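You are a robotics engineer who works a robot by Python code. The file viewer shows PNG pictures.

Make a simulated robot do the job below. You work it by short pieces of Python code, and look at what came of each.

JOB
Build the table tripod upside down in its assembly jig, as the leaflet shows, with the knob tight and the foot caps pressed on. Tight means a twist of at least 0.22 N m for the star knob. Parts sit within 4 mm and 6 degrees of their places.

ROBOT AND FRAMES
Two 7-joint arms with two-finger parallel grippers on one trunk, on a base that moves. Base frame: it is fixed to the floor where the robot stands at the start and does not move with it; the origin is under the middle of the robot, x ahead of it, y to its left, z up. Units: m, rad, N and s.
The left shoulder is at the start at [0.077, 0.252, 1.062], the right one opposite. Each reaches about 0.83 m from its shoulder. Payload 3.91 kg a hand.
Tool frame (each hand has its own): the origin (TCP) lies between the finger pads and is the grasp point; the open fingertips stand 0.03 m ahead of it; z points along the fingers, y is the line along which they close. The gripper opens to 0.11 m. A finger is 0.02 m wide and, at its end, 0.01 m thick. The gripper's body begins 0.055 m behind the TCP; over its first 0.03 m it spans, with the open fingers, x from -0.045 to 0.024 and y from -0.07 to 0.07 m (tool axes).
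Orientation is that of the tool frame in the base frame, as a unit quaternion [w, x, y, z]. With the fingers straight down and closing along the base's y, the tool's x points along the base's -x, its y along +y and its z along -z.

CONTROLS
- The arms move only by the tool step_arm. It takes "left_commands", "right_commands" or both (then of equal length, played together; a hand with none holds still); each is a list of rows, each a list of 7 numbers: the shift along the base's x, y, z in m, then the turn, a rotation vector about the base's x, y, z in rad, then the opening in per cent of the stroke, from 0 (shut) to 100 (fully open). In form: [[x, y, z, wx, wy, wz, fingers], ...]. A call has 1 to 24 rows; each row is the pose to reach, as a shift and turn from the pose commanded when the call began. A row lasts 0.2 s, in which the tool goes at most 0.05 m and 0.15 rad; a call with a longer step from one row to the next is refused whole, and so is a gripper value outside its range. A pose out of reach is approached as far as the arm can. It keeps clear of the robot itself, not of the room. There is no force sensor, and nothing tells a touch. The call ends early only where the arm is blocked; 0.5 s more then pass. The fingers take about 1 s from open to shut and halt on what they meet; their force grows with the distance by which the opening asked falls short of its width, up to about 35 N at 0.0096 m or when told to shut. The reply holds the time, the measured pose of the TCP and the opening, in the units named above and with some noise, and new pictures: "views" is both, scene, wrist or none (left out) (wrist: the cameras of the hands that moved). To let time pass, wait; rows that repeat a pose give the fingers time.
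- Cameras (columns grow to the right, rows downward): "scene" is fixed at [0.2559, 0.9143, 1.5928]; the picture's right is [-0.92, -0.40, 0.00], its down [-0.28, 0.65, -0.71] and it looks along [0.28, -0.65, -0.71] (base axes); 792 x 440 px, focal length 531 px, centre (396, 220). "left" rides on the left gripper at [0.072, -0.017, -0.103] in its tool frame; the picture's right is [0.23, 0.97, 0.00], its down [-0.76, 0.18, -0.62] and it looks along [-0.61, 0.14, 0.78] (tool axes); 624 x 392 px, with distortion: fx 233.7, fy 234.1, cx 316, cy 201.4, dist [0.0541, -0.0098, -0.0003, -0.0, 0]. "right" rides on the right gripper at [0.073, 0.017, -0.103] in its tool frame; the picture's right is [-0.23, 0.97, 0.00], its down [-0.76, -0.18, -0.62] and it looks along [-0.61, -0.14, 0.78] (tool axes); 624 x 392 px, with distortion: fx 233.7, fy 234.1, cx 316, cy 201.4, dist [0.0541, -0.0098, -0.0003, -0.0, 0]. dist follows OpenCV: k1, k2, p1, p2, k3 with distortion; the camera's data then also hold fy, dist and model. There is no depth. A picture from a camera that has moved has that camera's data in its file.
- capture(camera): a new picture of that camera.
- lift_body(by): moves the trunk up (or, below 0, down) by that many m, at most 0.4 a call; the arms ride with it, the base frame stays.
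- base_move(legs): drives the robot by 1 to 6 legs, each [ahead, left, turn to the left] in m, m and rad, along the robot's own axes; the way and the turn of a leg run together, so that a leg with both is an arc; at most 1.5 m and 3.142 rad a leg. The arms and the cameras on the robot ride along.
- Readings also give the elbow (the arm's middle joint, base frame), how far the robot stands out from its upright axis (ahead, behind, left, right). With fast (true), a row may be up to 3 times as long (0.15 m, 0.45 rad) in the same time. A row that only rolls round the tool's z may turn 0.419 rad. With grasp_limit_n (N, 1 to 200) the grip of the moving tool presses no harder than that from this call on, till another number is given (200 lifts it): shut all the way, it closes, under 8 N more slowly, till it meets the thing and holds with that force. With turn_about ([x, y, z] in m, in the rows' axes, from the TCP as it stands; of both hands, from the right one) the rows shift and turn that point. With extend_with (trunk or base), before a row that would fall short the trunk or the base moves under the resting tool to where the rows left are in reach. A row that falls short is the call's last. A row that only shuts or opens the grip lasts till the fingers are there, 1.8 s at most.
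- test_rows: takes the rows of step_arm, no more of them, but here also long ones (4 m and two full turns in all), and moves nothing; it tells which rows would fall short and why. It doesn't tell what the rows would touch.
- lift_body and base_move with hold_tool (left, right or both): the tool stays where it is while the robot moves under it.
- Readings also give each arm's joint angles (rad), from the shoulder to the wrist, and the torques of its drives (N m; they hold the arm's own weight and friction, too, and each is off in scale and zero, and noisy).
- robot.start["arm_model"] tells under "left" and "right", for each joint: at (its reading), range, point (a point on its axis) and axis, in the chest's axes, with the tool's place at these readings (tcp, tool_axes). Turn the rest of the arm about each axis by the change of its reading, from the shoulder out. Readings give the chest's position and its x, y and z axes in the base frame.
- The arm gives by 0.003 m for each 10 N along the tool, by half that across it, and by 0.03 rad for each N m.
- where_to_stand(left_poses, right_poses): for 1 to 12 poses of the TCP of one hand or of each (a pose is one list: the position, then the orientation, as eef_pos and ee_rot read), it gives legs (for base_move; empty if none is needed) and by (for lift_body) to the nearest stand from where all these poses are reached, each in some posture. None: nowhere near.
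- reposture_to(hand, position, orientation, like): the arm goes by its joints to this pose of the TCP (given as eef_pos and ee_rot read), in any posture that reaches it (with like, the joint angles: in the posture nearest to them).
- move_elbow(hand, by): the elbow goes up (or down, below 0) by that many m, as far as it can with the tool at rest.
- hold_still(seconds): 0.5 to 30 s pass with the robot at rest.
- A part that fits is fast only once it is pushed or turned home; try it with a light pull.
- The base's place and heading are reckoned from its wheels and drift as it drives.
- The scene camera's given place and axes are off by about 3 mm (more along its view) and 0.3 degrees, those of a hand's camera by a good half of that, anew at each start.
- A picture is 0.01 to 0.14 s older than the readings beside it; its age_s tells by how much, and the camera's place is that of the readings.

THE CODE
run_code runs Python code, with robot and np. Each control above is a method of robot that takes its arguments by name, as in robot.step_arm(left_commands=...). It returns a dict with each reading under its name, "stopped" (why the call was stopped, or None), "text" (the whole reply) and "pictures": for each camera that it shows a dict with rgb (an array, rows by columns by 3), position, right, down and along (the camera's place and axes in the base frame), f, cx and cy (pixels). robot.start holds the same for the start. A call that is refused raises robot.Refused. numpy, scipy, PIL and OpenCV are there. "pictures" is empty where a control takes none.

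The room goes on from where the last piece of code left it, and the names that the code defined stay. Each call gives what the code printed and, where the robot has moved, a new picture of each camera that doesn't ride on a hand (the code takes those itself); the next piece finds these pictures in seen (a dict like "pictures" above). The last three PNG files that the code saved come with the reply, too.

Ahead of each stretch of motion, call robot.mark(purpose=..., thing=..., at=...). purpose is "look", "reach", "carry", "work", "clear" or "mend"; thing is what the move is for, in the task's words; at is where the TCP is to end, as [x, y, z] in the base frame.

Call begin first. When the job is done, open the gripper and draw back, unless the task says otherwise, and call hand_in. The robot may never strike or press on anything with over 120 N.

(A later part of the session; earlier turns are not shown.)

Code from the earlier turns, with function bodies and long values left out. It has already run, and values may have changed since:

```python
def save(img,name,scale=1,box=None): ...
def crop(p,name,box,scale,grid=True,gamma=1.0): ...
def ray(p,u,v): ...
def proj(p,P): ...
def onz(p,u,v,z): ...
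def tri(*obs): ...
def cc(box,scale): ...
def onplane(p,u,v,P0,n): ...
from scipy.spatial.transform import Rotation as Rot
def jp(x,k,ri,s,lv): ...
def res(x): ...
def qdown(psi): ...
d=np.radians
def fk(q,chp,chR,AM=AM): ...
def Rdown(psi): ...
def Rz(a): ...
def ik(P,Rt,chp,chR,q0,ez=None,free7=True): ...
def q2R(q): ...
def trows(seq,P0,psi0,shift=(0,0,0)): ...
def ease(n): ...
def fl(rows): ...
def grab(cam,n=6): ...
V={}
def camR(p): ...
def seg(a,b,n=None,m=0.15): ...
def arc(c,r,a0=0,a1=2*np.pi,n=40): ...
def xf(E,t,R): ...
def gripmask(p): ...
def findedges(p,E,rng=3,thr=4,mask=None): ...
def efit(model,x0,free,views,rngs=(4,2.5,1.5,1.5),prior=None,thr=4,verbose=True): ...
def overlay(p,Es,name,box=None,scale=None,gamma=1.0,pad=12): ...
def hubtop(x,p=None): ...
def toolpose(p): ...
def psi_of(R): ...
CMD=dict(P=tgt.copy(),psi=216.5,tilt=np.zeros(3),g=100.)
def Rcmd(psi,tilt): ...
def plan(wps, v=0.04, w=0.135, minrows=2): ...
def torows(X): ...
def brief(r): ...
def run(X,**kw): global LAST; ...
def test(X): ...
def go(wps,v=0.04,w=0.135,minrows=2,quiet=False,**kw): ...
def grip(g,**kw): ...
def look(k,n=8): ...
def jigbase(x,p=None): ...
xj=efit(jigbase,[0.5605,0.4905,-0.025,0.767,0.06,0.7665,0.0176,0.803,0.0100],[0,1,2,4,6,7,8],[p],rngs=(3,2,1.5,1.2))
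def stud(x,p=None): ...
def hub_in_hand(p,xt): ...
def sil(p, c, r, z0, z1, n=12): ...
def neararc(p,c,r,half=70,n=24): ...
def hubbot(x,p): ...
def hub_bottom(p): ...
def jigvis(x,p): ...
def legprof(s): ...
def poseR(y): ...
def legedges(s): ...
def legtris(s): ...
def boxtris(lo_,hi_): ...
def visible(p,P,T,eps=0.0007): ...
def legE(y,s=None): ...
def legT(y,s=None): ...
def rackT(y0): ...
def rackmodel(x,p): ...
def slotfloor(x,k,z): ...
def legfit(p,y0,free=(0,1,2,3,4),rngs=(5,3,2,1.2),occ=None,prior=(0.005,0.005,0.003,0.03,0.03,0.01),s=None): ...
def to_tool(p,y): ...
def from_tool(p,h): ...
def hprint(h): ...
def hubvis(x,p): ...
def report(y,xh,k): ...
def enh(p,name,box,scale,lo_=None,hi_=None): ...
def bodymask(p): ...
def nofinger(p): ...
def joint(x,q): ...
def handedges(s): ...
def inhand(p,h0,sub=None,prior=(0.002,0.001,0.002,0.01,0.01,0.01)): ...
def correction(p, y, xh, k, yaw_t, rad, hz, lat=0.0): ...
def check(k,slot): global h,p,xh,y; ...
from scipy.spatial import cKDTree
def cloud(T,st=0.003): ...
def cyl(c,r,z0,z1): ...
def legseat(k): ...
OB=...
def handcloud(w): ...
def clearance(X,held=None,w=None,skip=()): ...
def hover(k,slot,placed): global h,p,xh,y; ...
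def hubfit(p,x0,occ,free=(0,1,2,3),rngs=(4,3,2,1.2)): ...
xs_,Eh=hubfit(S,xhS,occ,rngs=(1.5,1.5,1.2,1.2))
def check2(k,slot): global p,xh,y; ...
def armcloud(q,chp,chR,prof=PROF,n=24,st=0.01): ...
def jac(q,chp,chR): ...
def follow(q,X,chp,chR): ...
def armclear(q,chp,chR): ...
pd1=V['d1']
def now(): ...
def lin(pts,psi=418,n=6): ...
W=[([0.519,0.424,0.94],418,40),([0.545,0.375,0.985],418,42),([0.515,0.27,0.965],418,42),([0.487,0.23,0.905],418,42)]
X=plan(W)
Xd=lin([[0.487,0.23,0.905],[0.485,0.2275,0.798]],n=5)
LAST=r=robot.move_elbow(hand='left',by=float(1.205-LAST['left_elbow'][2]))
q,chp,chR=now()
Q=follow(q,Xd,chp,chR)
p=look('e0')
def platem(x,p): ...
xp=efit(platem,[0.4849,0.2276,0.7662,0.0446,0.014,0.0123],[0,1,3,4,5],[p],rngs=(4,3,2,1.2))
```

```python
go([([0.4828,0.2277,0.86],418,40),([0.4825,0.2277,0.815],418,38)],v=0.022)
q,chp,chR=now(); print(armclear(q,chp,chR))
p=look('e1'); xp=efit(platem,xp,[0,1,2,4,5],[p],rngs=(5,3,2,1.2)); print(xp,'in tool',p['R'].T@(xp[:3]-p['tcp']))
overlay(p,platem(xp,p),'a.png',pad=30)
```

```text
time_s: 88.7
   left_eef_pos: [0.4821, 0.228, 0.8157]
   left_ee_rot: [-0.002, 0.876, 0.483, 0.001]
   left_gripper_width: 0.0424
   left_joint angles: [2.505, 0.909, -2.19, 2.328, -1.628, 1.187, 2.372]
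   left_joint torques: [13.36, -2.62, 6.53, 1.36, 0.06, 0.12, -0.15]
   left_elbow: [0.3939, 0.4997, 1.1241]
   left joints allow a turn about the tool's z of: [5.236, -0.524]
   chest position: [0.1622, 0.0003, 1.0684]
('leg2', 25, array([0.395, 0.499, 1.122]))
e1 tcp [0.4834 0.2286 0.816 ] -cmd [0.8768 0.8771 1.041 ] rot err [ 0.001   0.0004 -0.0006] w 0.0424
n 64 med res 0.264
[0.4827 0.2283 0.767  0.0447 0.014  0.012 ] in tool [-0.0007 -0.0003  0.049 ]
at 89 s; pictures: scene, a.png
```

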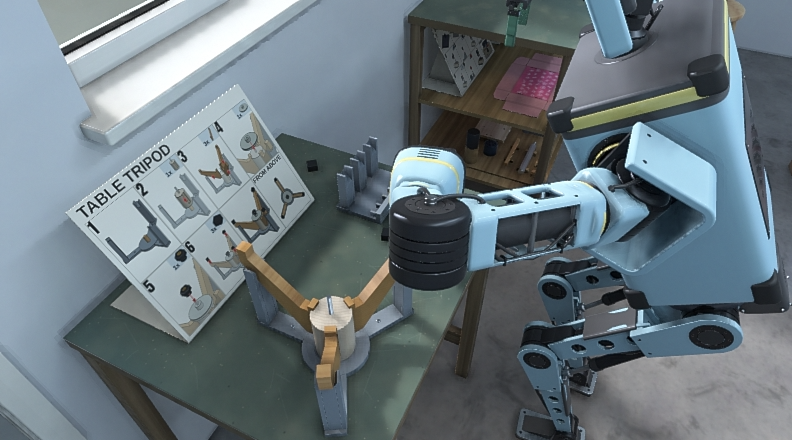

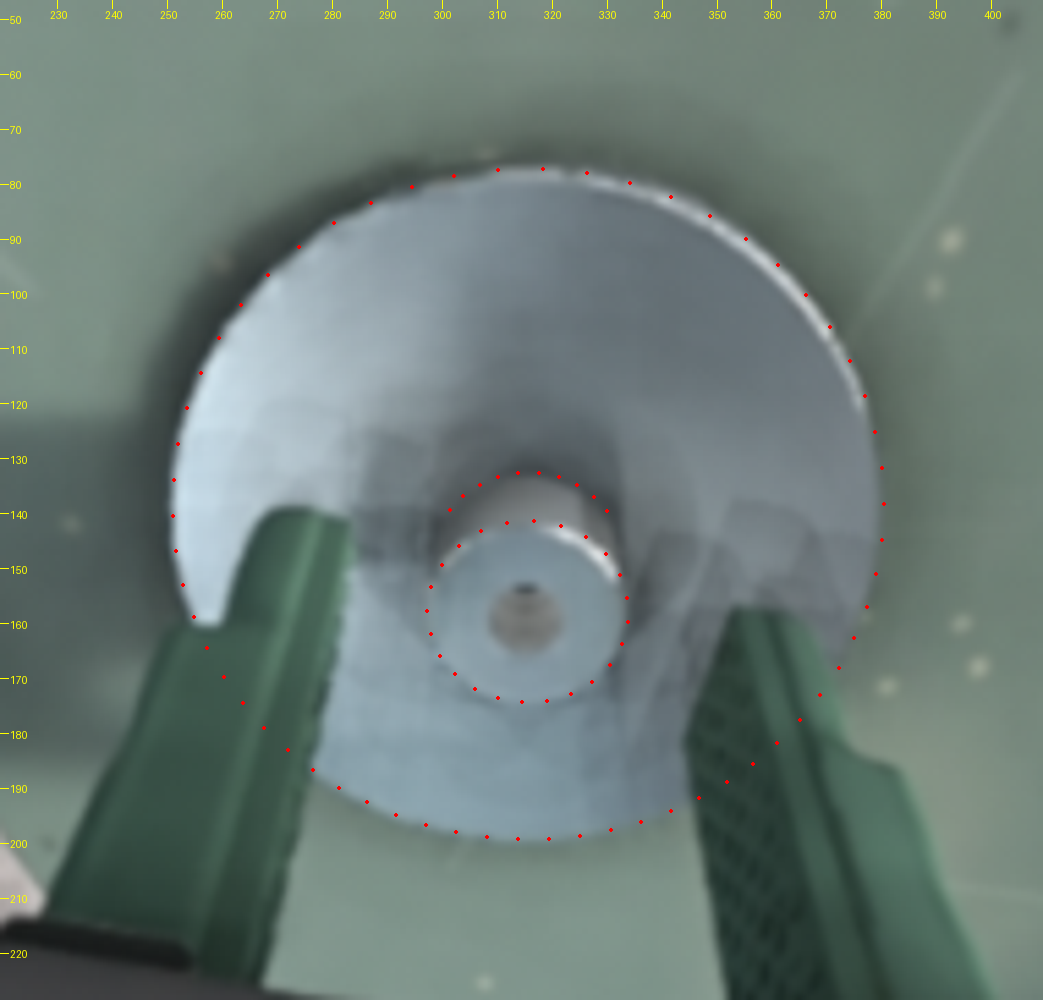

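```python
for s in (1,-1):
    for xx in (0.01,-0.01): print(s,xx,proj(p,p['tcp']+p['R']@np.array([xx,s*p['w']/2,0.03])))
LAST=r=robot.move_elbow(hand='left',by=0.06); q,chp,chR=now(); print(q,armclear(q,chp,chR))
go([([0.4822,0.2273,0.7985],418,34)],v=0.015,quiet=True); q,chp,chR=now(); print(q,armclear(q,chp,chR),LAST['left_eef_pos'],LAST['left_joint torques'])
p=look('e2'); xp=efit(platem,xp,[0,1,2],[p],rngs=(4,3,2,1.2)); print(xp,'in tool',p['R'].T@(xp[:3]-p['tcp']))
overlay(p,platem(xp,p),'a.png',pad=30)
```

```text
1 0.01 [352.9993 154.5385]
1 -0.01 [343.4477 180.7175]
-1 0.01 [285.6971 140.0009]
-1 -0.01 [281.2568 168.4054]
[ 2.7    0.78  -2.445  2.325 -1.571  0.983  2.381] ('leg2', 42, array([0.403, 0.472, 1.176]))
[ 2.615  0.805 -2.395  2.314 -1.634  1.014  2.402] ('leg2', 26, array([0.407, 0.477, 1.153])) [0.4822, 0.2267, 0.7993] [12.77, -2.1, 5.51, 0.83, -0.1, 0.03, -0.18]
e2 tcp [0.4839 0.2278 0.8002] -cmd [1.6697 0.5239 1.7368] rot err [-0.0015  0.0014 -0.0006] w 0.0374
n 62 med res 0.252
[0.4827 0.228  0.767  0.0447 0.014  0.012 ] in tool [-0.0004 -0.001   0.0332]
at 91 s; pictures: scene, a.png
```

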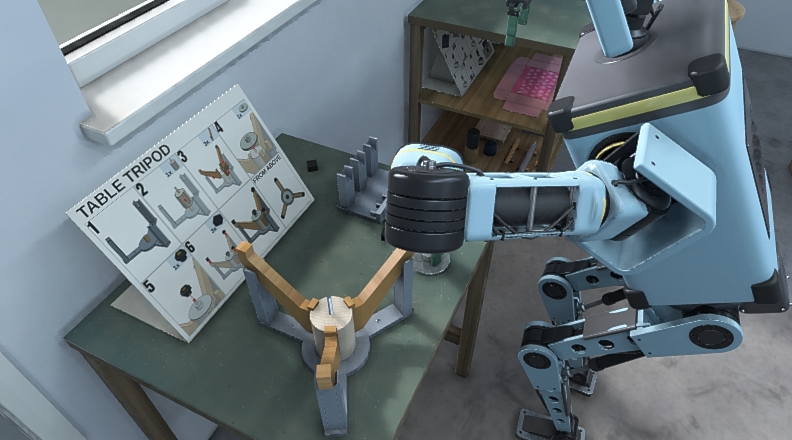

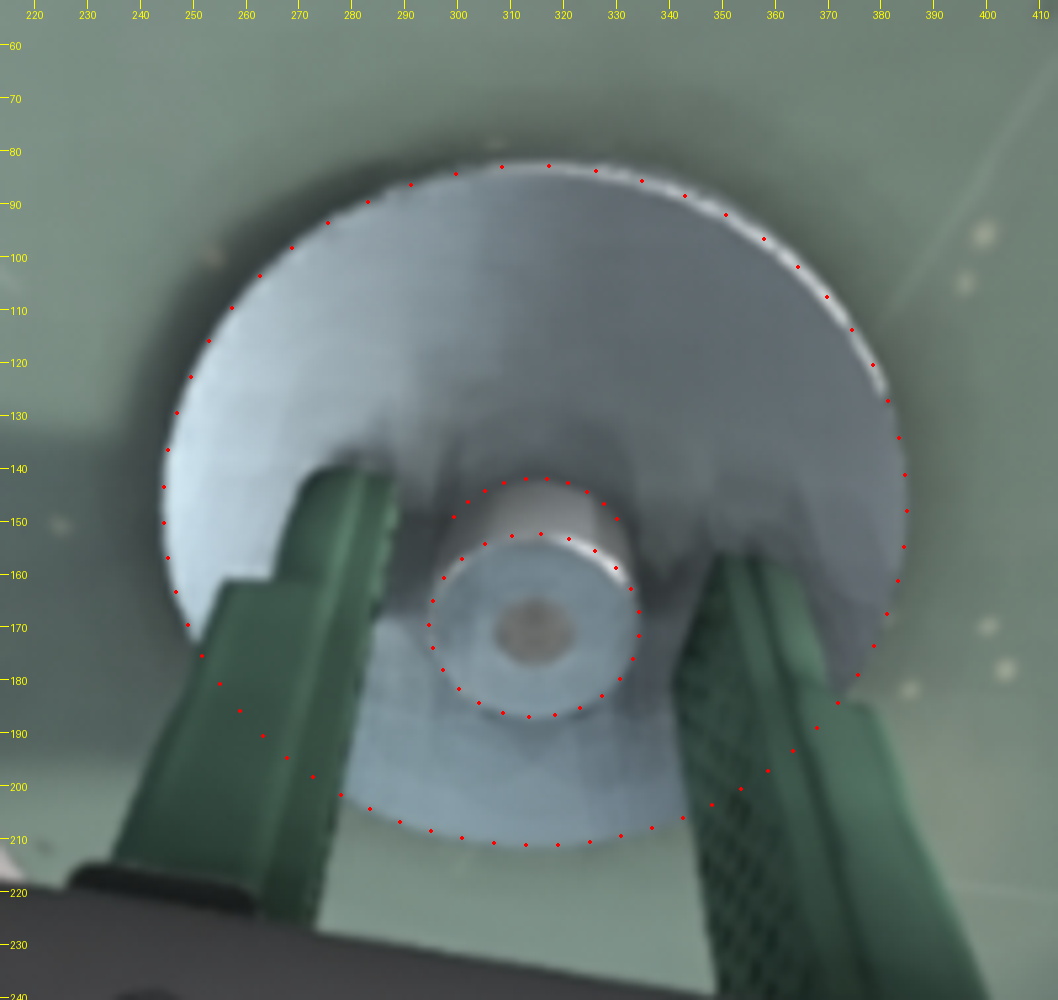

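```python
P=CMD['P']+[0,0,-0.0015]
run(np.array([np.r_[P,418,30,0,0,0],np.r_[P,418,0,0,0,0]])); print(LAST['left_gripper_width'],armclear(*now()))
p=look('e3'); xp=efit(platem,xp,[0,1,2],[p],rngs=(4,3,2,1.2)); pt=p['R'].T@(xp[:3]-p['tcp']); print('in tool',pt)
robot.mark(purpose='carry',thing='clamp plate onto the stud',at=[0.56,0.4885,0.91])
held=cyl([0,0],0.045,0.032,0.042)
W=[([0.487,0.228,0.85],418,0),([0.545,0.27,0.935],418,0),([0.60,0.38,0.965],418,0),([0.592,0.433,0.965],418,0)]
X=plan(W,v=0.03); clearance(X,held,0.024); print(test(X))
```

```text
0.0228 ('leg2', 24, array([0.406, 0.481, 1.146]))
e3 tcp [0.4834 0.228  0.8   ] -cmd [1.2198 0.6655 3.0326] rot err [-0.003   0.0011 -0.0003] w 0.0228
n 50 med res 0.231
in tool [-0.0002 -0.0001  0.033 ]
13 rows
   ('hand', 'post2') [(0, 14), (1, 21)]
   ('hand', 'leg2') [(0, 20), (1, 22), (2, 28)]
   ('held', 'stud') [(12, 21)]
every row is in reach
at 91 s; pictures: scene
```

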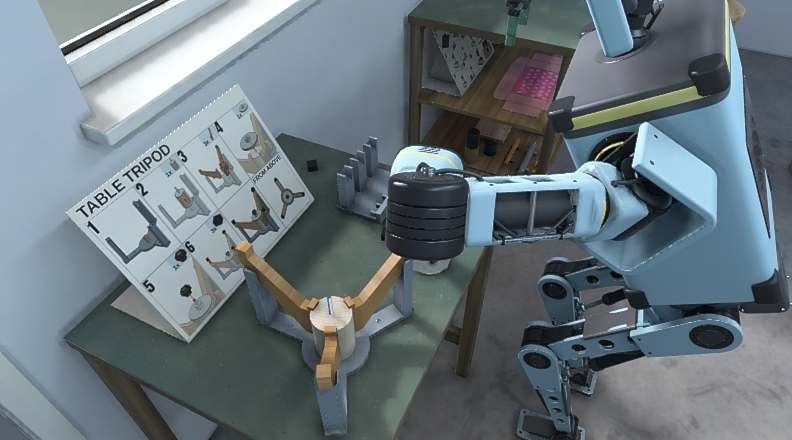

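```python
print(LAST['left_joint torques'],LAST['left_eef_pos'])
r=run(X); brief(r); print(armclear(*now()))
p=look('e4')
def plate_in_hand(p,pt):
    m=lambda x,q:xf(np.vstack([arc([0,0,0],0.0447,n=72),arc([0,0,-0.014],0.012,n=24)]),q['tcp']+q['R']@x[:3],q['R']@Rot.from_rotvec([x[3],x[4],0]).as_matrix())
    x=efit(m,np.r_[pt[:3],0,0],range(5),[p],rngs=(3,2,1.5,1.2),prior=[0.003,0.002,0.003,0.01,0.05]); print('plate in tool',x[:3]*1000,'tilt',np.degrees(x[3:])); return x,m(x,p)
pt,E=plate_in_hand(p,pt)
overlay(p,[E,hubtop(np.array([0.559,0.4885,0.865,d(-3.7),0.035,0.0099,0.0289])),jigbase(xj)],'a.png',box=(150,0,560,260))
S=grab('scene',6); crop(S,'b.png',(225,220,445,420),5)
```

```text
[11.8, -2.72, 4.87, 0.77, -0.04, 0.23, -0.12] [0.4817, 0.2269, 0.799]
   time_s: 94.3
   left_eef_pos: [0.5917, 0.4325, 0.9653]
   left_ee_rot: [-0.002, 0.876, 0.483, 0.001]
   left_gripper_width: 0.0228
   left_joint angles: [2.667, 1.208, -1.958, 1.731, -1.374, 1.655, 1.508]
   left_joint torques: [12.86, -6.37, 8.49, -0.31, -0.05, 0.17, -0.17]
   left_elbow: [0.3078, 0.5556, 1.1227]
   left joints allow a turn about the tool's z of: [4.538, -1.396]
   chest position: [0.1608, -0.0006, 1.0703]
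('leg2', 156, array([0.309, 0.552, 1.123]))
e4 tcp [0.5936 0.4334 0.9663] -cmd [1.59   0.3716 1.3187] rot err [ 0.0007 -0.0014 -0.0016] w 0.0228
n 53 med res 0.16
plate in tool [-0.8001 -0.1038 33.1959] tilt [-0.311   0.8229]
at 94 s; pictures: scene, a.png, b.png
```

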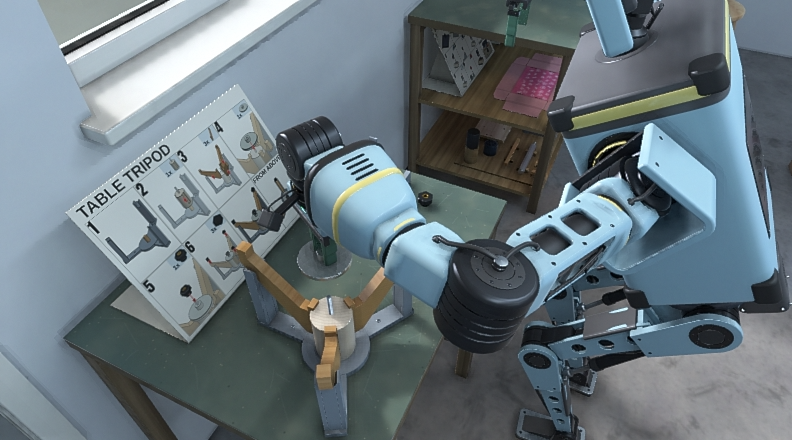

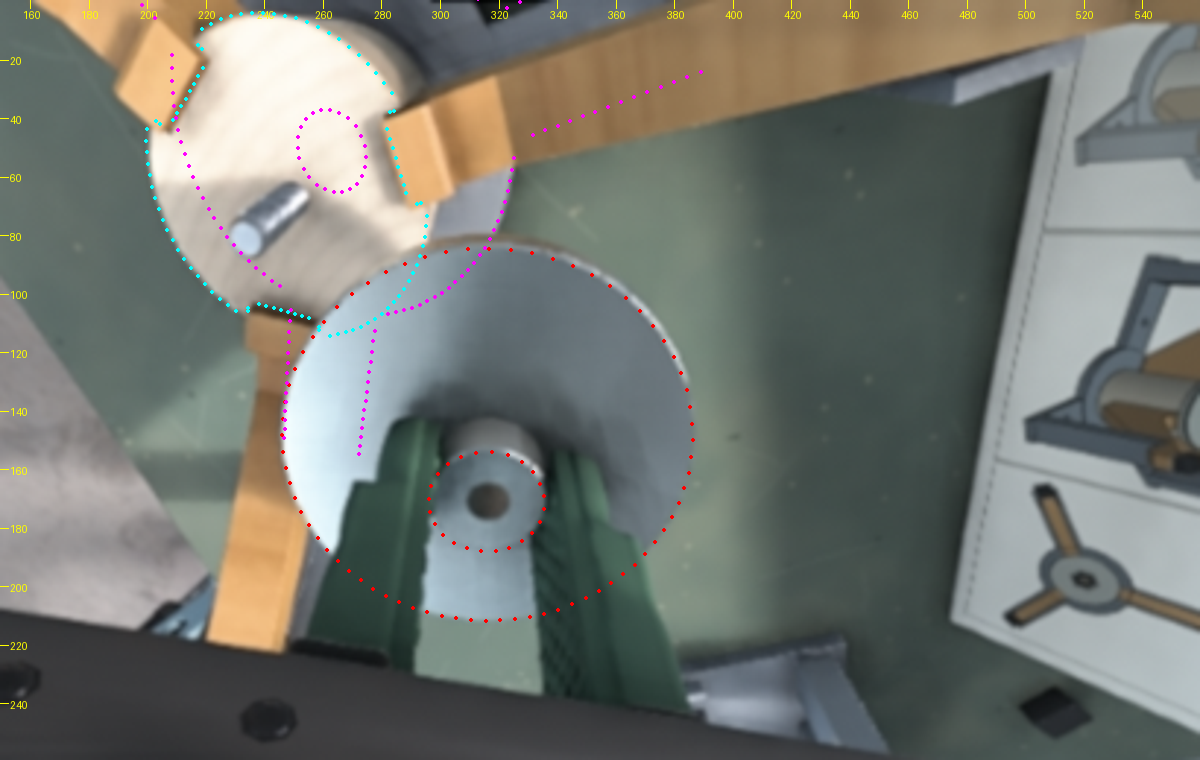

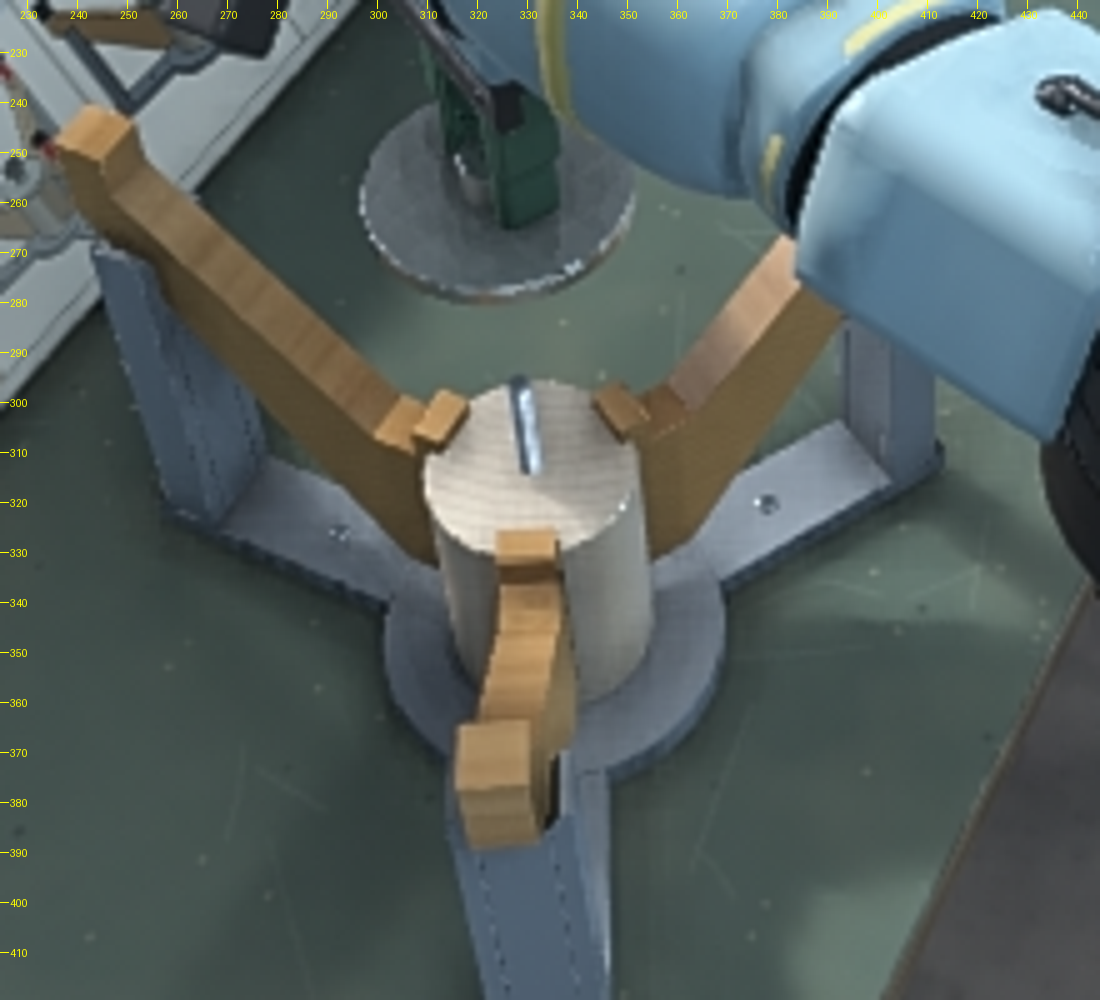

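```python
def cyltris(c,r,z0,z1,n=24):
    a=np.linspace(0,2*np.pi,n+1); P=lambda i,z:[c[0]+r*np.cos(a[i]),c[1]+r*np.sin(a[i]),z]; T=[]
    for i in range(n): T+=[[P(i,z0),P(i+1,z0),P(i+1,z1)],[P(i,z0),P(i+1,z1),P(i,z1)],[[c[0],c[1],z1],P(i,z1),P(i+1,z1)]]
    return np.array(T)
def platetris(p,pt):
    c=p['tcp']+p['R']@pt[:3]; return cyltris(c,0.046,c[2]-0.01,c[2]+0.001)
legsT=np.vstack([legT(legseat(j)) for j in range(3)])
xh=np.array([0.559,0.4885,0.865,d(-3.7),0.035,0.0099,0.0289])
xh,Eh=hubfit(p,xh,np.vstack([legsT,platetris(p,pt)])); print(xh,np.degrees(xh[3]))
def studm(x,q): return np.vstack([arc([x[0],x[1],x[2]],0.0035,n=16),sil(q,x,0.004,x[2]-0.042,x[2]-0.004,14)])
xs=efit(studm,[xh[0],xh[1],xh[2]+0.0445],[0,1],[p],rngs=(2,1.5,1.2)); print('stud',xs)
overlay(p,[Eh,studm(xs,p)],'b.png')
hole=p['tcp']+p['R']@(pt[:3]+[0,0,0.005]); print('hole',hole)
Pn=CMD['P']+np.r_[(xs[:2]+xh[:2])/2-hole[:2],0]; Pn[2]=0.957; print(Pn)
go([(Pn,418,0)],v=0.018,quiet=True)
p=look('e5'); pt,E=plate_in_hand(p,pt)
overlay(p,[E,hubtop(xh),jigbase(xj)],'a.png',box=(150,0,490,230))
```

```text
[ 0.5598  0.4879  0.8658 -0.048   0.035   0.0099  0.0289] -2.749039909121854
n 38 med res 0.231
stud [0.5598 0.4881 0.9103]
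hole [0.5931 0.4328 0.9281]
[0.5587 0.4882 0.957 ]
e5 tcp [0.5601 0.4901 0.9565] -cmd [ 1.412   1.9209 -0.5058] rot err [ 0.0029 -0.0002 -0.0027] w 0.0228
n 56 med res 0.133
plate in tool [ 0.2294  0.3062 32.6311] tilt [ 1.1813 -0.1126]
at 96 s; pictures: scene, b.png, a.png
```

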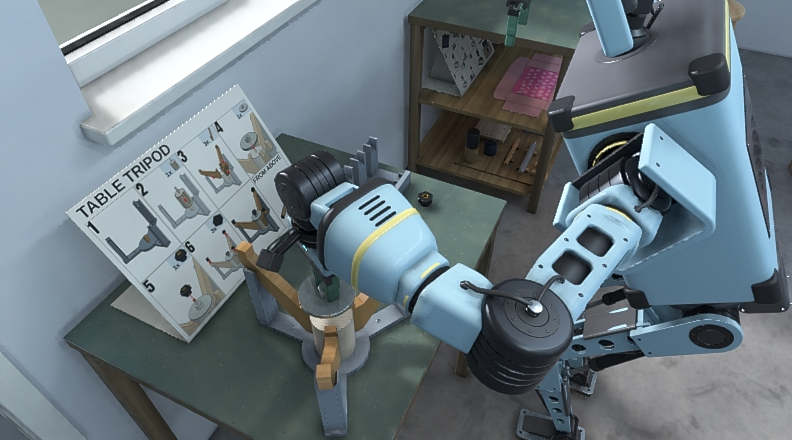

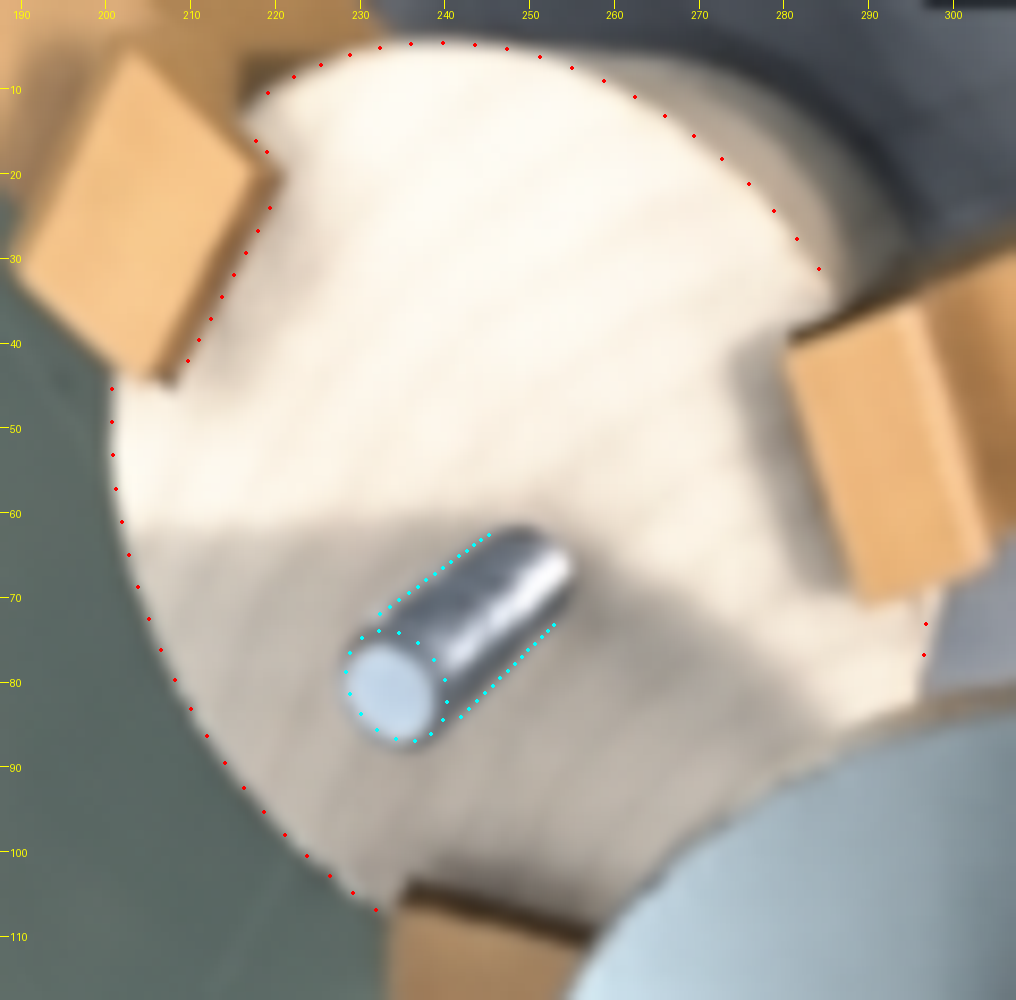

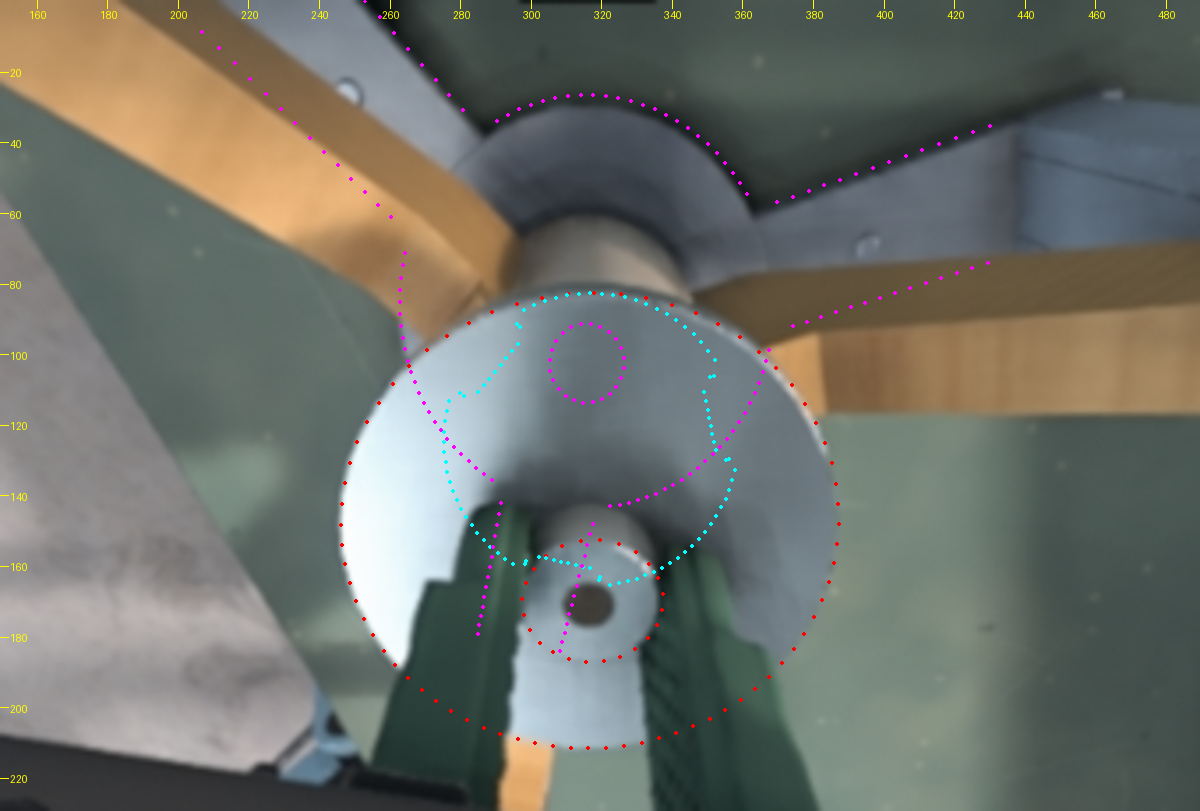

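```python
def holefit(p):
    m=lambda x,q:xf(arc([0,0,0],x[2],n=24),q['tcp']+q['R']@np.array([x[0],x[1],0.019]),q['R'])
    x=efit(m,[0,0,0.0044],range(3),[nofinger(p)],rngs=(2,1.5,1.2)); print('hole in tool',x*1000); return x
for k in ('e3','e4','e5'): hx=holefit(V[k])
occ=np.vstack([platetris(p,pt),cyltris([0.5595,0.4885],0.034,0.77,0.865)])
ys=[];Es=[]
for k in (0,1):
    y_,E=legfit(p,legseat(k),free=(0,1,2,3),occ=occ,rngs=(3,2.5,1.5,1.2),prior=(0.003,0.003,0.001,0.01,0.01,0.01)); ys.append(y_);Es.append(E); print(y_,np.degrees(y_[3]),'axis',y_[:2]-0.029*np.array([np.cos(y_[3]),np.sin(y_[3])]))
A_=np.array([[-np.sin(y_[3]),np.cos(y_[3])] for y_ in ys]); print('lines meet',np.linalg.solve(A_,[A_[i]@ys[i][:2] for i in (0,1)]))
xb=efit(lambda x,q:neararc(q,x,0.035,35),[0.5595,0.4885,0.769],[0,1],[p],rngs=(3,2,1.5)); print('hub foot',xb)
E=jigbase(xj)[:-24]; sel=visible(p,E[:,:3],np.vstack([occ,legsT])); x2=efit(lambda x,q:jigbase(x)[:-24][sel],xj,[0,1,2],[p],rngs=(4,3,2,1.2)); print('jig',x2[:3])
print('hole',p['tcp']+p['R']@np.array([hx[0],hx[1],0.038]))
overlay(p,Es+[jigbase(x2)[:-24][sel]],'a.png',box=(150,0,490,140))
S=grab('scene',8); c=p['tcp']+p['R']@pt[:3]
xpS=efit(lambda x,q:arc(x,0.0447,d(20),d(215),40),c+[-0.001,0.002,0],[0,1],[S],rngs=(2.5,2,1.2)); print('scene plate',xpS,'scene hub',xs_[:3])
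overlay(S,[arc(xpS,0.0447,d(20),d(215),40),hubtop(xs_)],'b.png',pad=20)
```

```text
n 19 med res 0.135
hole in tool [-0.4922  0.1725  4.3589]
n 24 med res 0.031
hole in tool [-0.3968  0.0888  4.3967]
n 24 med res 0.043
hole in tool [-0.4356  0.0668  4.3779]
n 119 med res 0.095
[ 0.5873  0.487   0.872  -0.0518  0.      0.    ] -2.967864390045393 axis [0.5584 0.4885]
n 76 med res 0.15
[0.5466 0.5143 0.8712 2.0563 0.     0.    ] 117.81967939073056 axis [0.5602 0.4887]
lines meet [0.5603 0.4884]
n 24 med res 0.067
hub foot [0.5591 0.4884 0.769 ]
n 48 med res 0.154
jig [ 0.5589  0.4887 -0.0424]
hole [0.5599 0.4898 0.9185]
n 33 med res 0.248
scene plate [0.5587 0.4928 0.9239] scene hub [0.5584 0.4906 0.865 ]
at 96 s; pictures: a.png, b.png
```

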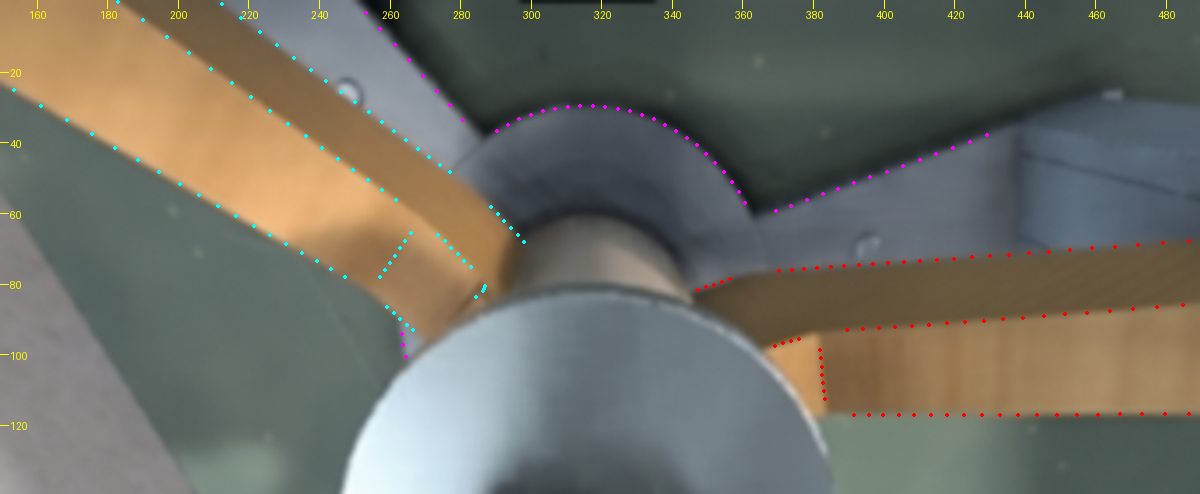

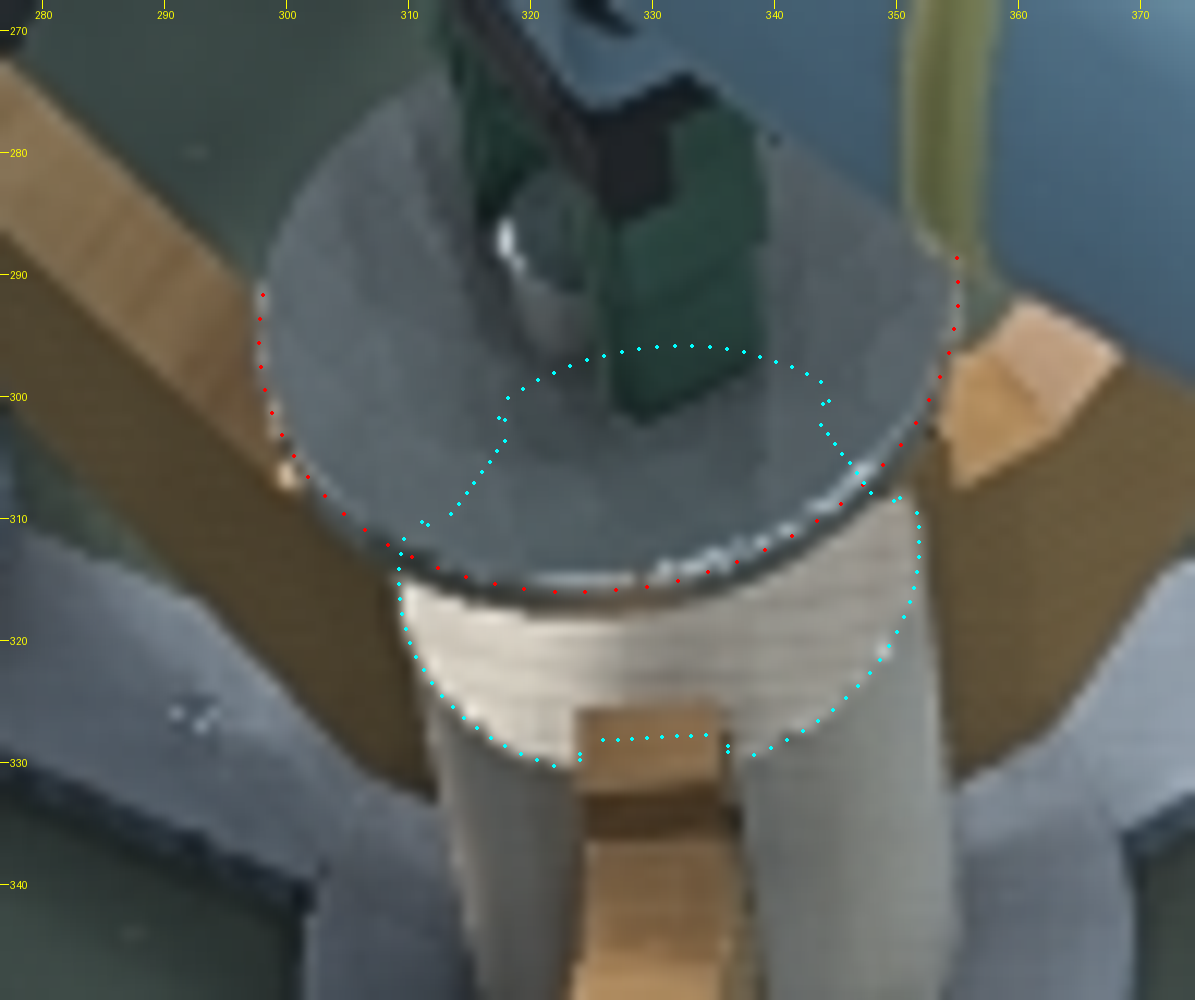

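```python
def axisfit(p,occ0):
    occ=np.vstack([occ0,cyltris([0.5595,0.4885],0.034,0.77,0.865)]); ys=[]
    for k in (0,1):
        y_,E=legfit(p,legseat(k),free=(0,1,2,3),occ=occ,rngs=(3,2.5,1.5,1.2),prior=(0.003,0.003,0.001,0.01,0.01,0.01)); ys.append(y_)
    A_=np.array([[-np.sin(y_[3]),np.cos(y_[3])] for y_ in ys]); m=np.linalg.solve(A_,[A_[i]@ys[i][:2] for i in (0,1)])
    ax=[y_[:2]-0.029*np.array([np.cos(y_[3]),np.sin(y_[3])]) for y_ in ys]
    xb=efit(lambda x,q:neararc(q,x,0.035,35),[0.5595,0.4885,0.769],[0,1],[p],rngs=(3,2,1.5),verbose=False)
    print('meet',m,'axes',ax,'foot',xb[:2],'leg z',[round(y_[2],4) for y_ in ys]); return (m+np.mean(ax,0)+xb[:2]+[0.0008,-0.0004])/3
go([(CMD['P']+[0.0001,-0.0016,-0.006],None,0)],v=0.005,quiet=True)
p=look('e6'); hx=holefit(p); c=axisfit(p,platetris(p,pt)); hole=p['tcp']+p['R']@np.array([hx[0],hx[1],0.038]); print('hole-axis',(hole[:2]-c)*1000,hole[2])
```

```text
e6 tcp [0.5611 0.4883 0.9512] -cmd [2.2859 1.7382 0.2229] rot err [ 0.0015  0.0011 -0.0011] w 0.0228
n 24 med res 0.031
hole in tool [-0.4122  0.0456  4.3687]
n 114 med res 0.124
n 74 med res 0.175
meet [0.5601 0.4876] axes [array([0.5585, 0.4877]), array([0.56  , 0.4878])] foot [0.5591 0.4877] leg z [np.float64(0.872), np.float64(0.8706)]
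hole-axis [1.114  0.4849] 0.9132226206913006
at 97 s; pictures: scene
```

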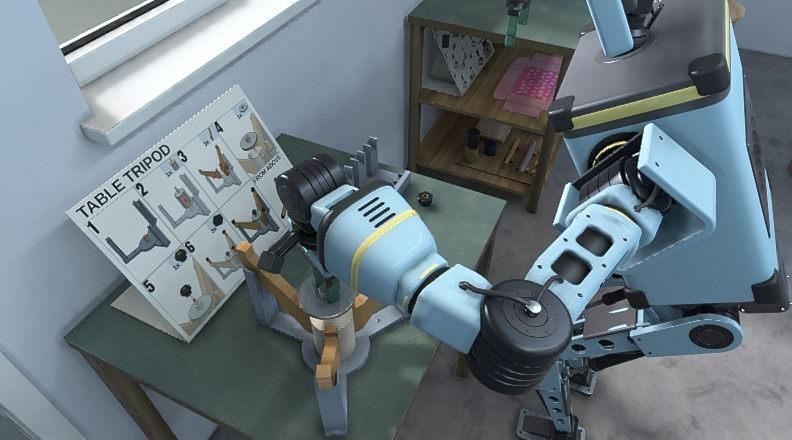

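```python
P=CMD['P']+[-0.0011,-0.0005,0]
run(np.array([np.r_[P+[0,0,dz],418,0,0,0,0] for dz in (-0.001,-0.003,-0.0055,-0.008)])); print(LAST['left_joint torques'],LAST['left_eef_pos'],CMD['P'])
p=look('e7'); hx=holefit(p); c=axisfit(p,platetris(p,pt)); hole=p['tcp']+p['R']@np.array([hx[0],hx[1],0.038]); print('hole-axis',(hole[:2]-c)*1000,hole[2])
crop(p,'a.png',(230,40,410,220),5)
```

```text
[10.85, -6.95, 8.83, 0.33, 0.13, 0.08, -0.19] [0.558, 0.4865, 0.9421] [0.5577 0.4861 0.943 ]
e7 tcp [0.558  0.4865 0.9429] -cmd [ 0.2824  0.4068 -0.0782] rot err [ 0.0012  0.0003 -0.0009] w 0.0228
n 24 med res 0.033
hole in tool [-0.4172  0.0476  4.3516]
n 111 med res 0.137
n 74 med res 0.203
meet [0.5591 0.487 ] axes [array([0.5573, 0.4871]), array([0.5582, 0.4887])] foot [0.5578 0.4873] leg z [np.float64(0.8713), np.float64(0.8709)]
hole-axis [-0.7365 -1.0897] 0.904921438743348
at 98 s; pictures: scene, a.png
```

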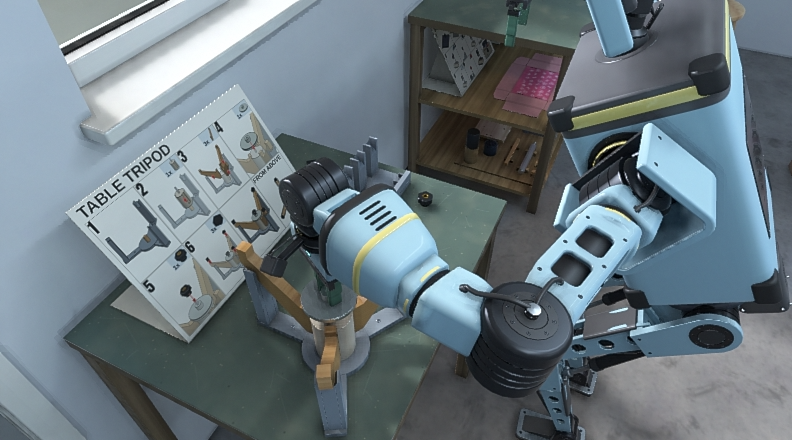

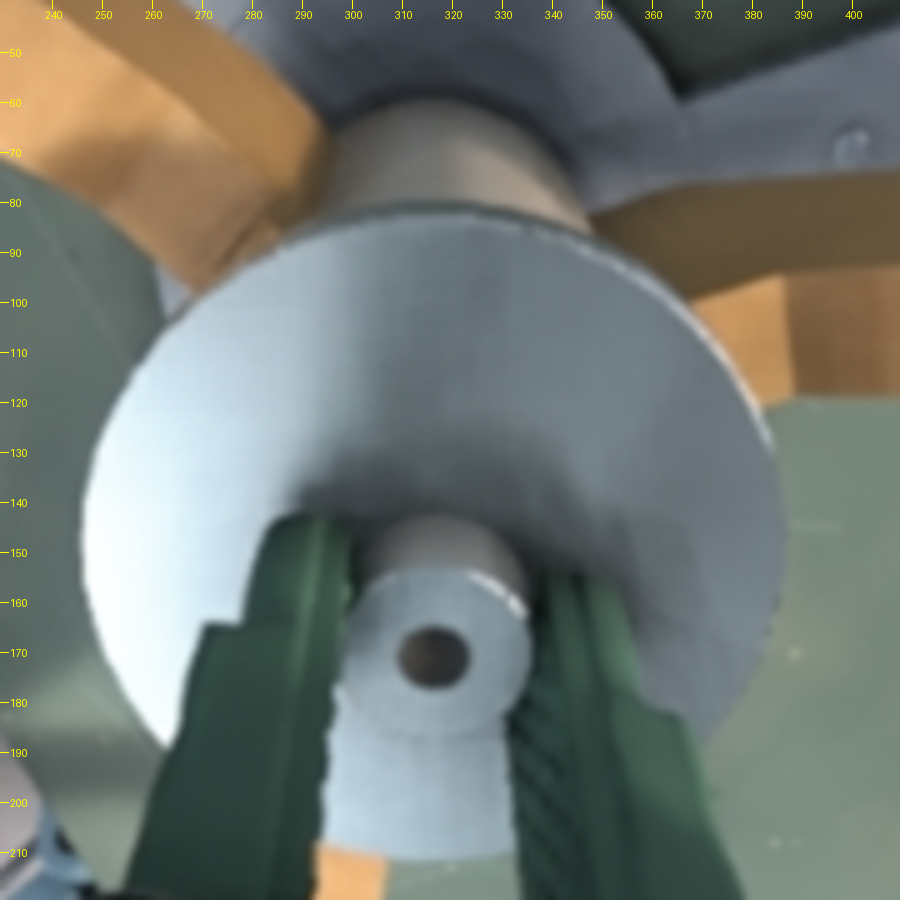

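```python
P=CMD['P']+[0.0005,0.0008,0]
go([(P+[0,0,-0.008],None,0),(P+[0,0,-0.019],None,0)],v=0.005,quiet=True); print(LAST['left_joint torques'],LAST['left_eef_pos'],CMD['P'])
p=look('e8'); c=axisfit(p,platetris(p,pt)); hole=p['tcp']+p['R']@np.array([hx[0],hx[1],0.038]); print('hole-axis',(hole[:2]-c)*1000,hole[2])
crop(p,'a.png',(230,40,410,220),5)
```

```text
[11.05, -5.89, 8.84, 0.79, -0.22, -0.09, -0.13] [0.5583, 0.4874, 0.9242] [0.5582 0.4869 0.924 ]
e8 tcp [0.559  0.4874 0.9241] -cmd [0.8144 0.4822 0.1447] rot err [-0.0005  0.0005 -0.0029] w 0.0228
n 99 med res 0.142
n 72 med res 0.153
meet [0.559  0.4864] axes [array([0.5576, 0.4864]), array([0.5589, 0.4865])] foot [0.558  0.4867] leg z [np.float64(0.8714), np.float64(0.8708)]
hole-axis [0.1007 0.5988] 0.8861449563407188
at 99 s; pictures: scene, a.png
```

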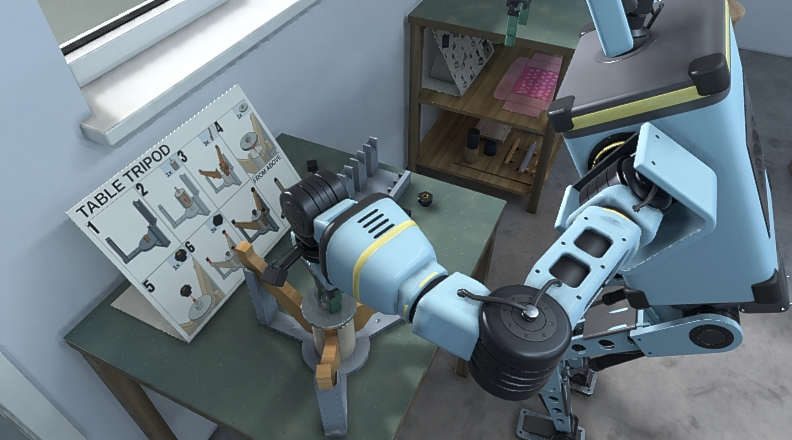

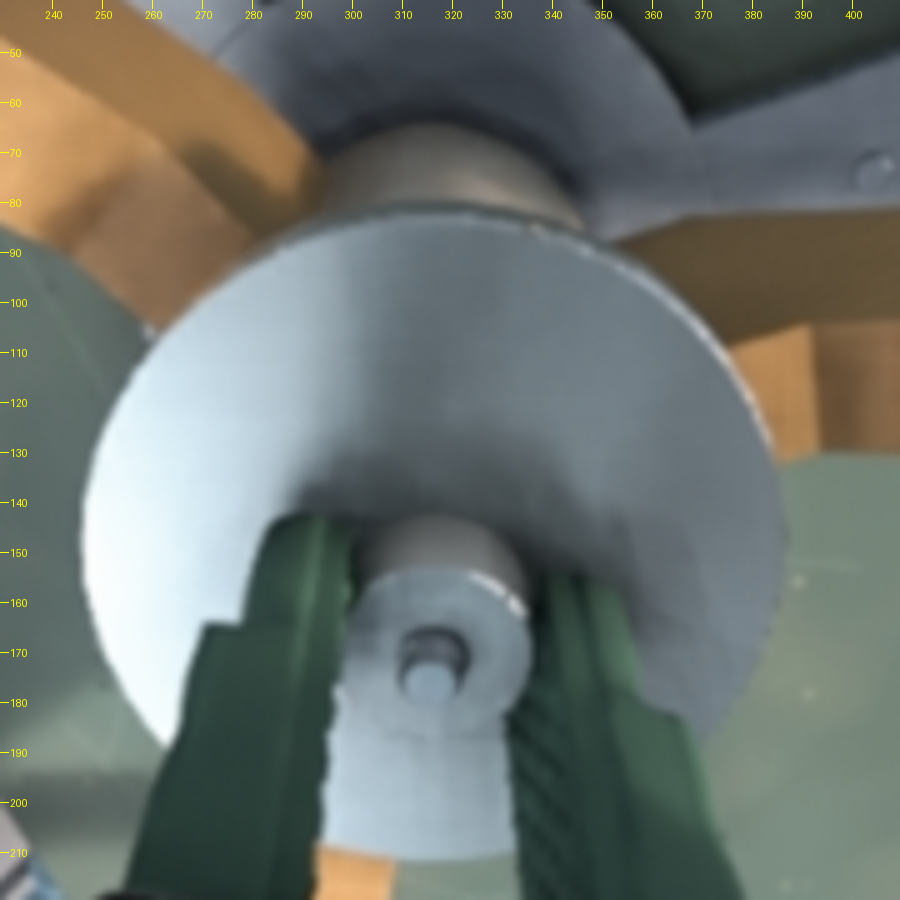

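```python
P=CMD['P']+[0,-0.0002,0]
go([(np.r_[P[:2],0.914],None,0),(np.r_[P[:2],0.907],None,0)],v=0.004,quiet=True); print(LAST['left_joint torques'],LAST['left_eef_pos'],CMD['P'])
p=look('e9'); hx=holefit(p); c=axisfit(p,platetris(p,pt)); hole=p['tcp']+p['R']@np.array([hx[0],hx[1],0.038]); print('hole-axis',(hole[:2]-c)*1000,hole[2])
crop(p,'a.png',(210,40,430,220),5)
S=grab('scene',8); crop(S,'b.png',(290,275,370,360),12)
```

```text
[10.99, -5.47, 8.87, 0.57, -0.1, -0.03, -0.1] [0.5593, 0.4869, 0.9078] [0.5582 0.4867 0.907 ]
e9 tcp [0.5601 0.4879 0.9069] -cmd [ 1.8693  1.1872 -0.1293] rot err [ 0.002   0.0003 -0.0011] w 0.0228
n 18 med res 0.157
hole in tool [-0.4858 -0.1172  4.6267]
n 95 med res 0.075
n 70 med res 0.152
meet [0.5605 0.4877] axes [array([0.5585, 0.4878]), array([0.5602, 0.4883])] foot [0.559 0.488] leg z [np.float64(0.8718), np.float64(0.8726)]
hole-axis [-0.1615 -0.184 ] 0.8688702307489883
at 101 s; pictures: scene, a.png, b.png
```

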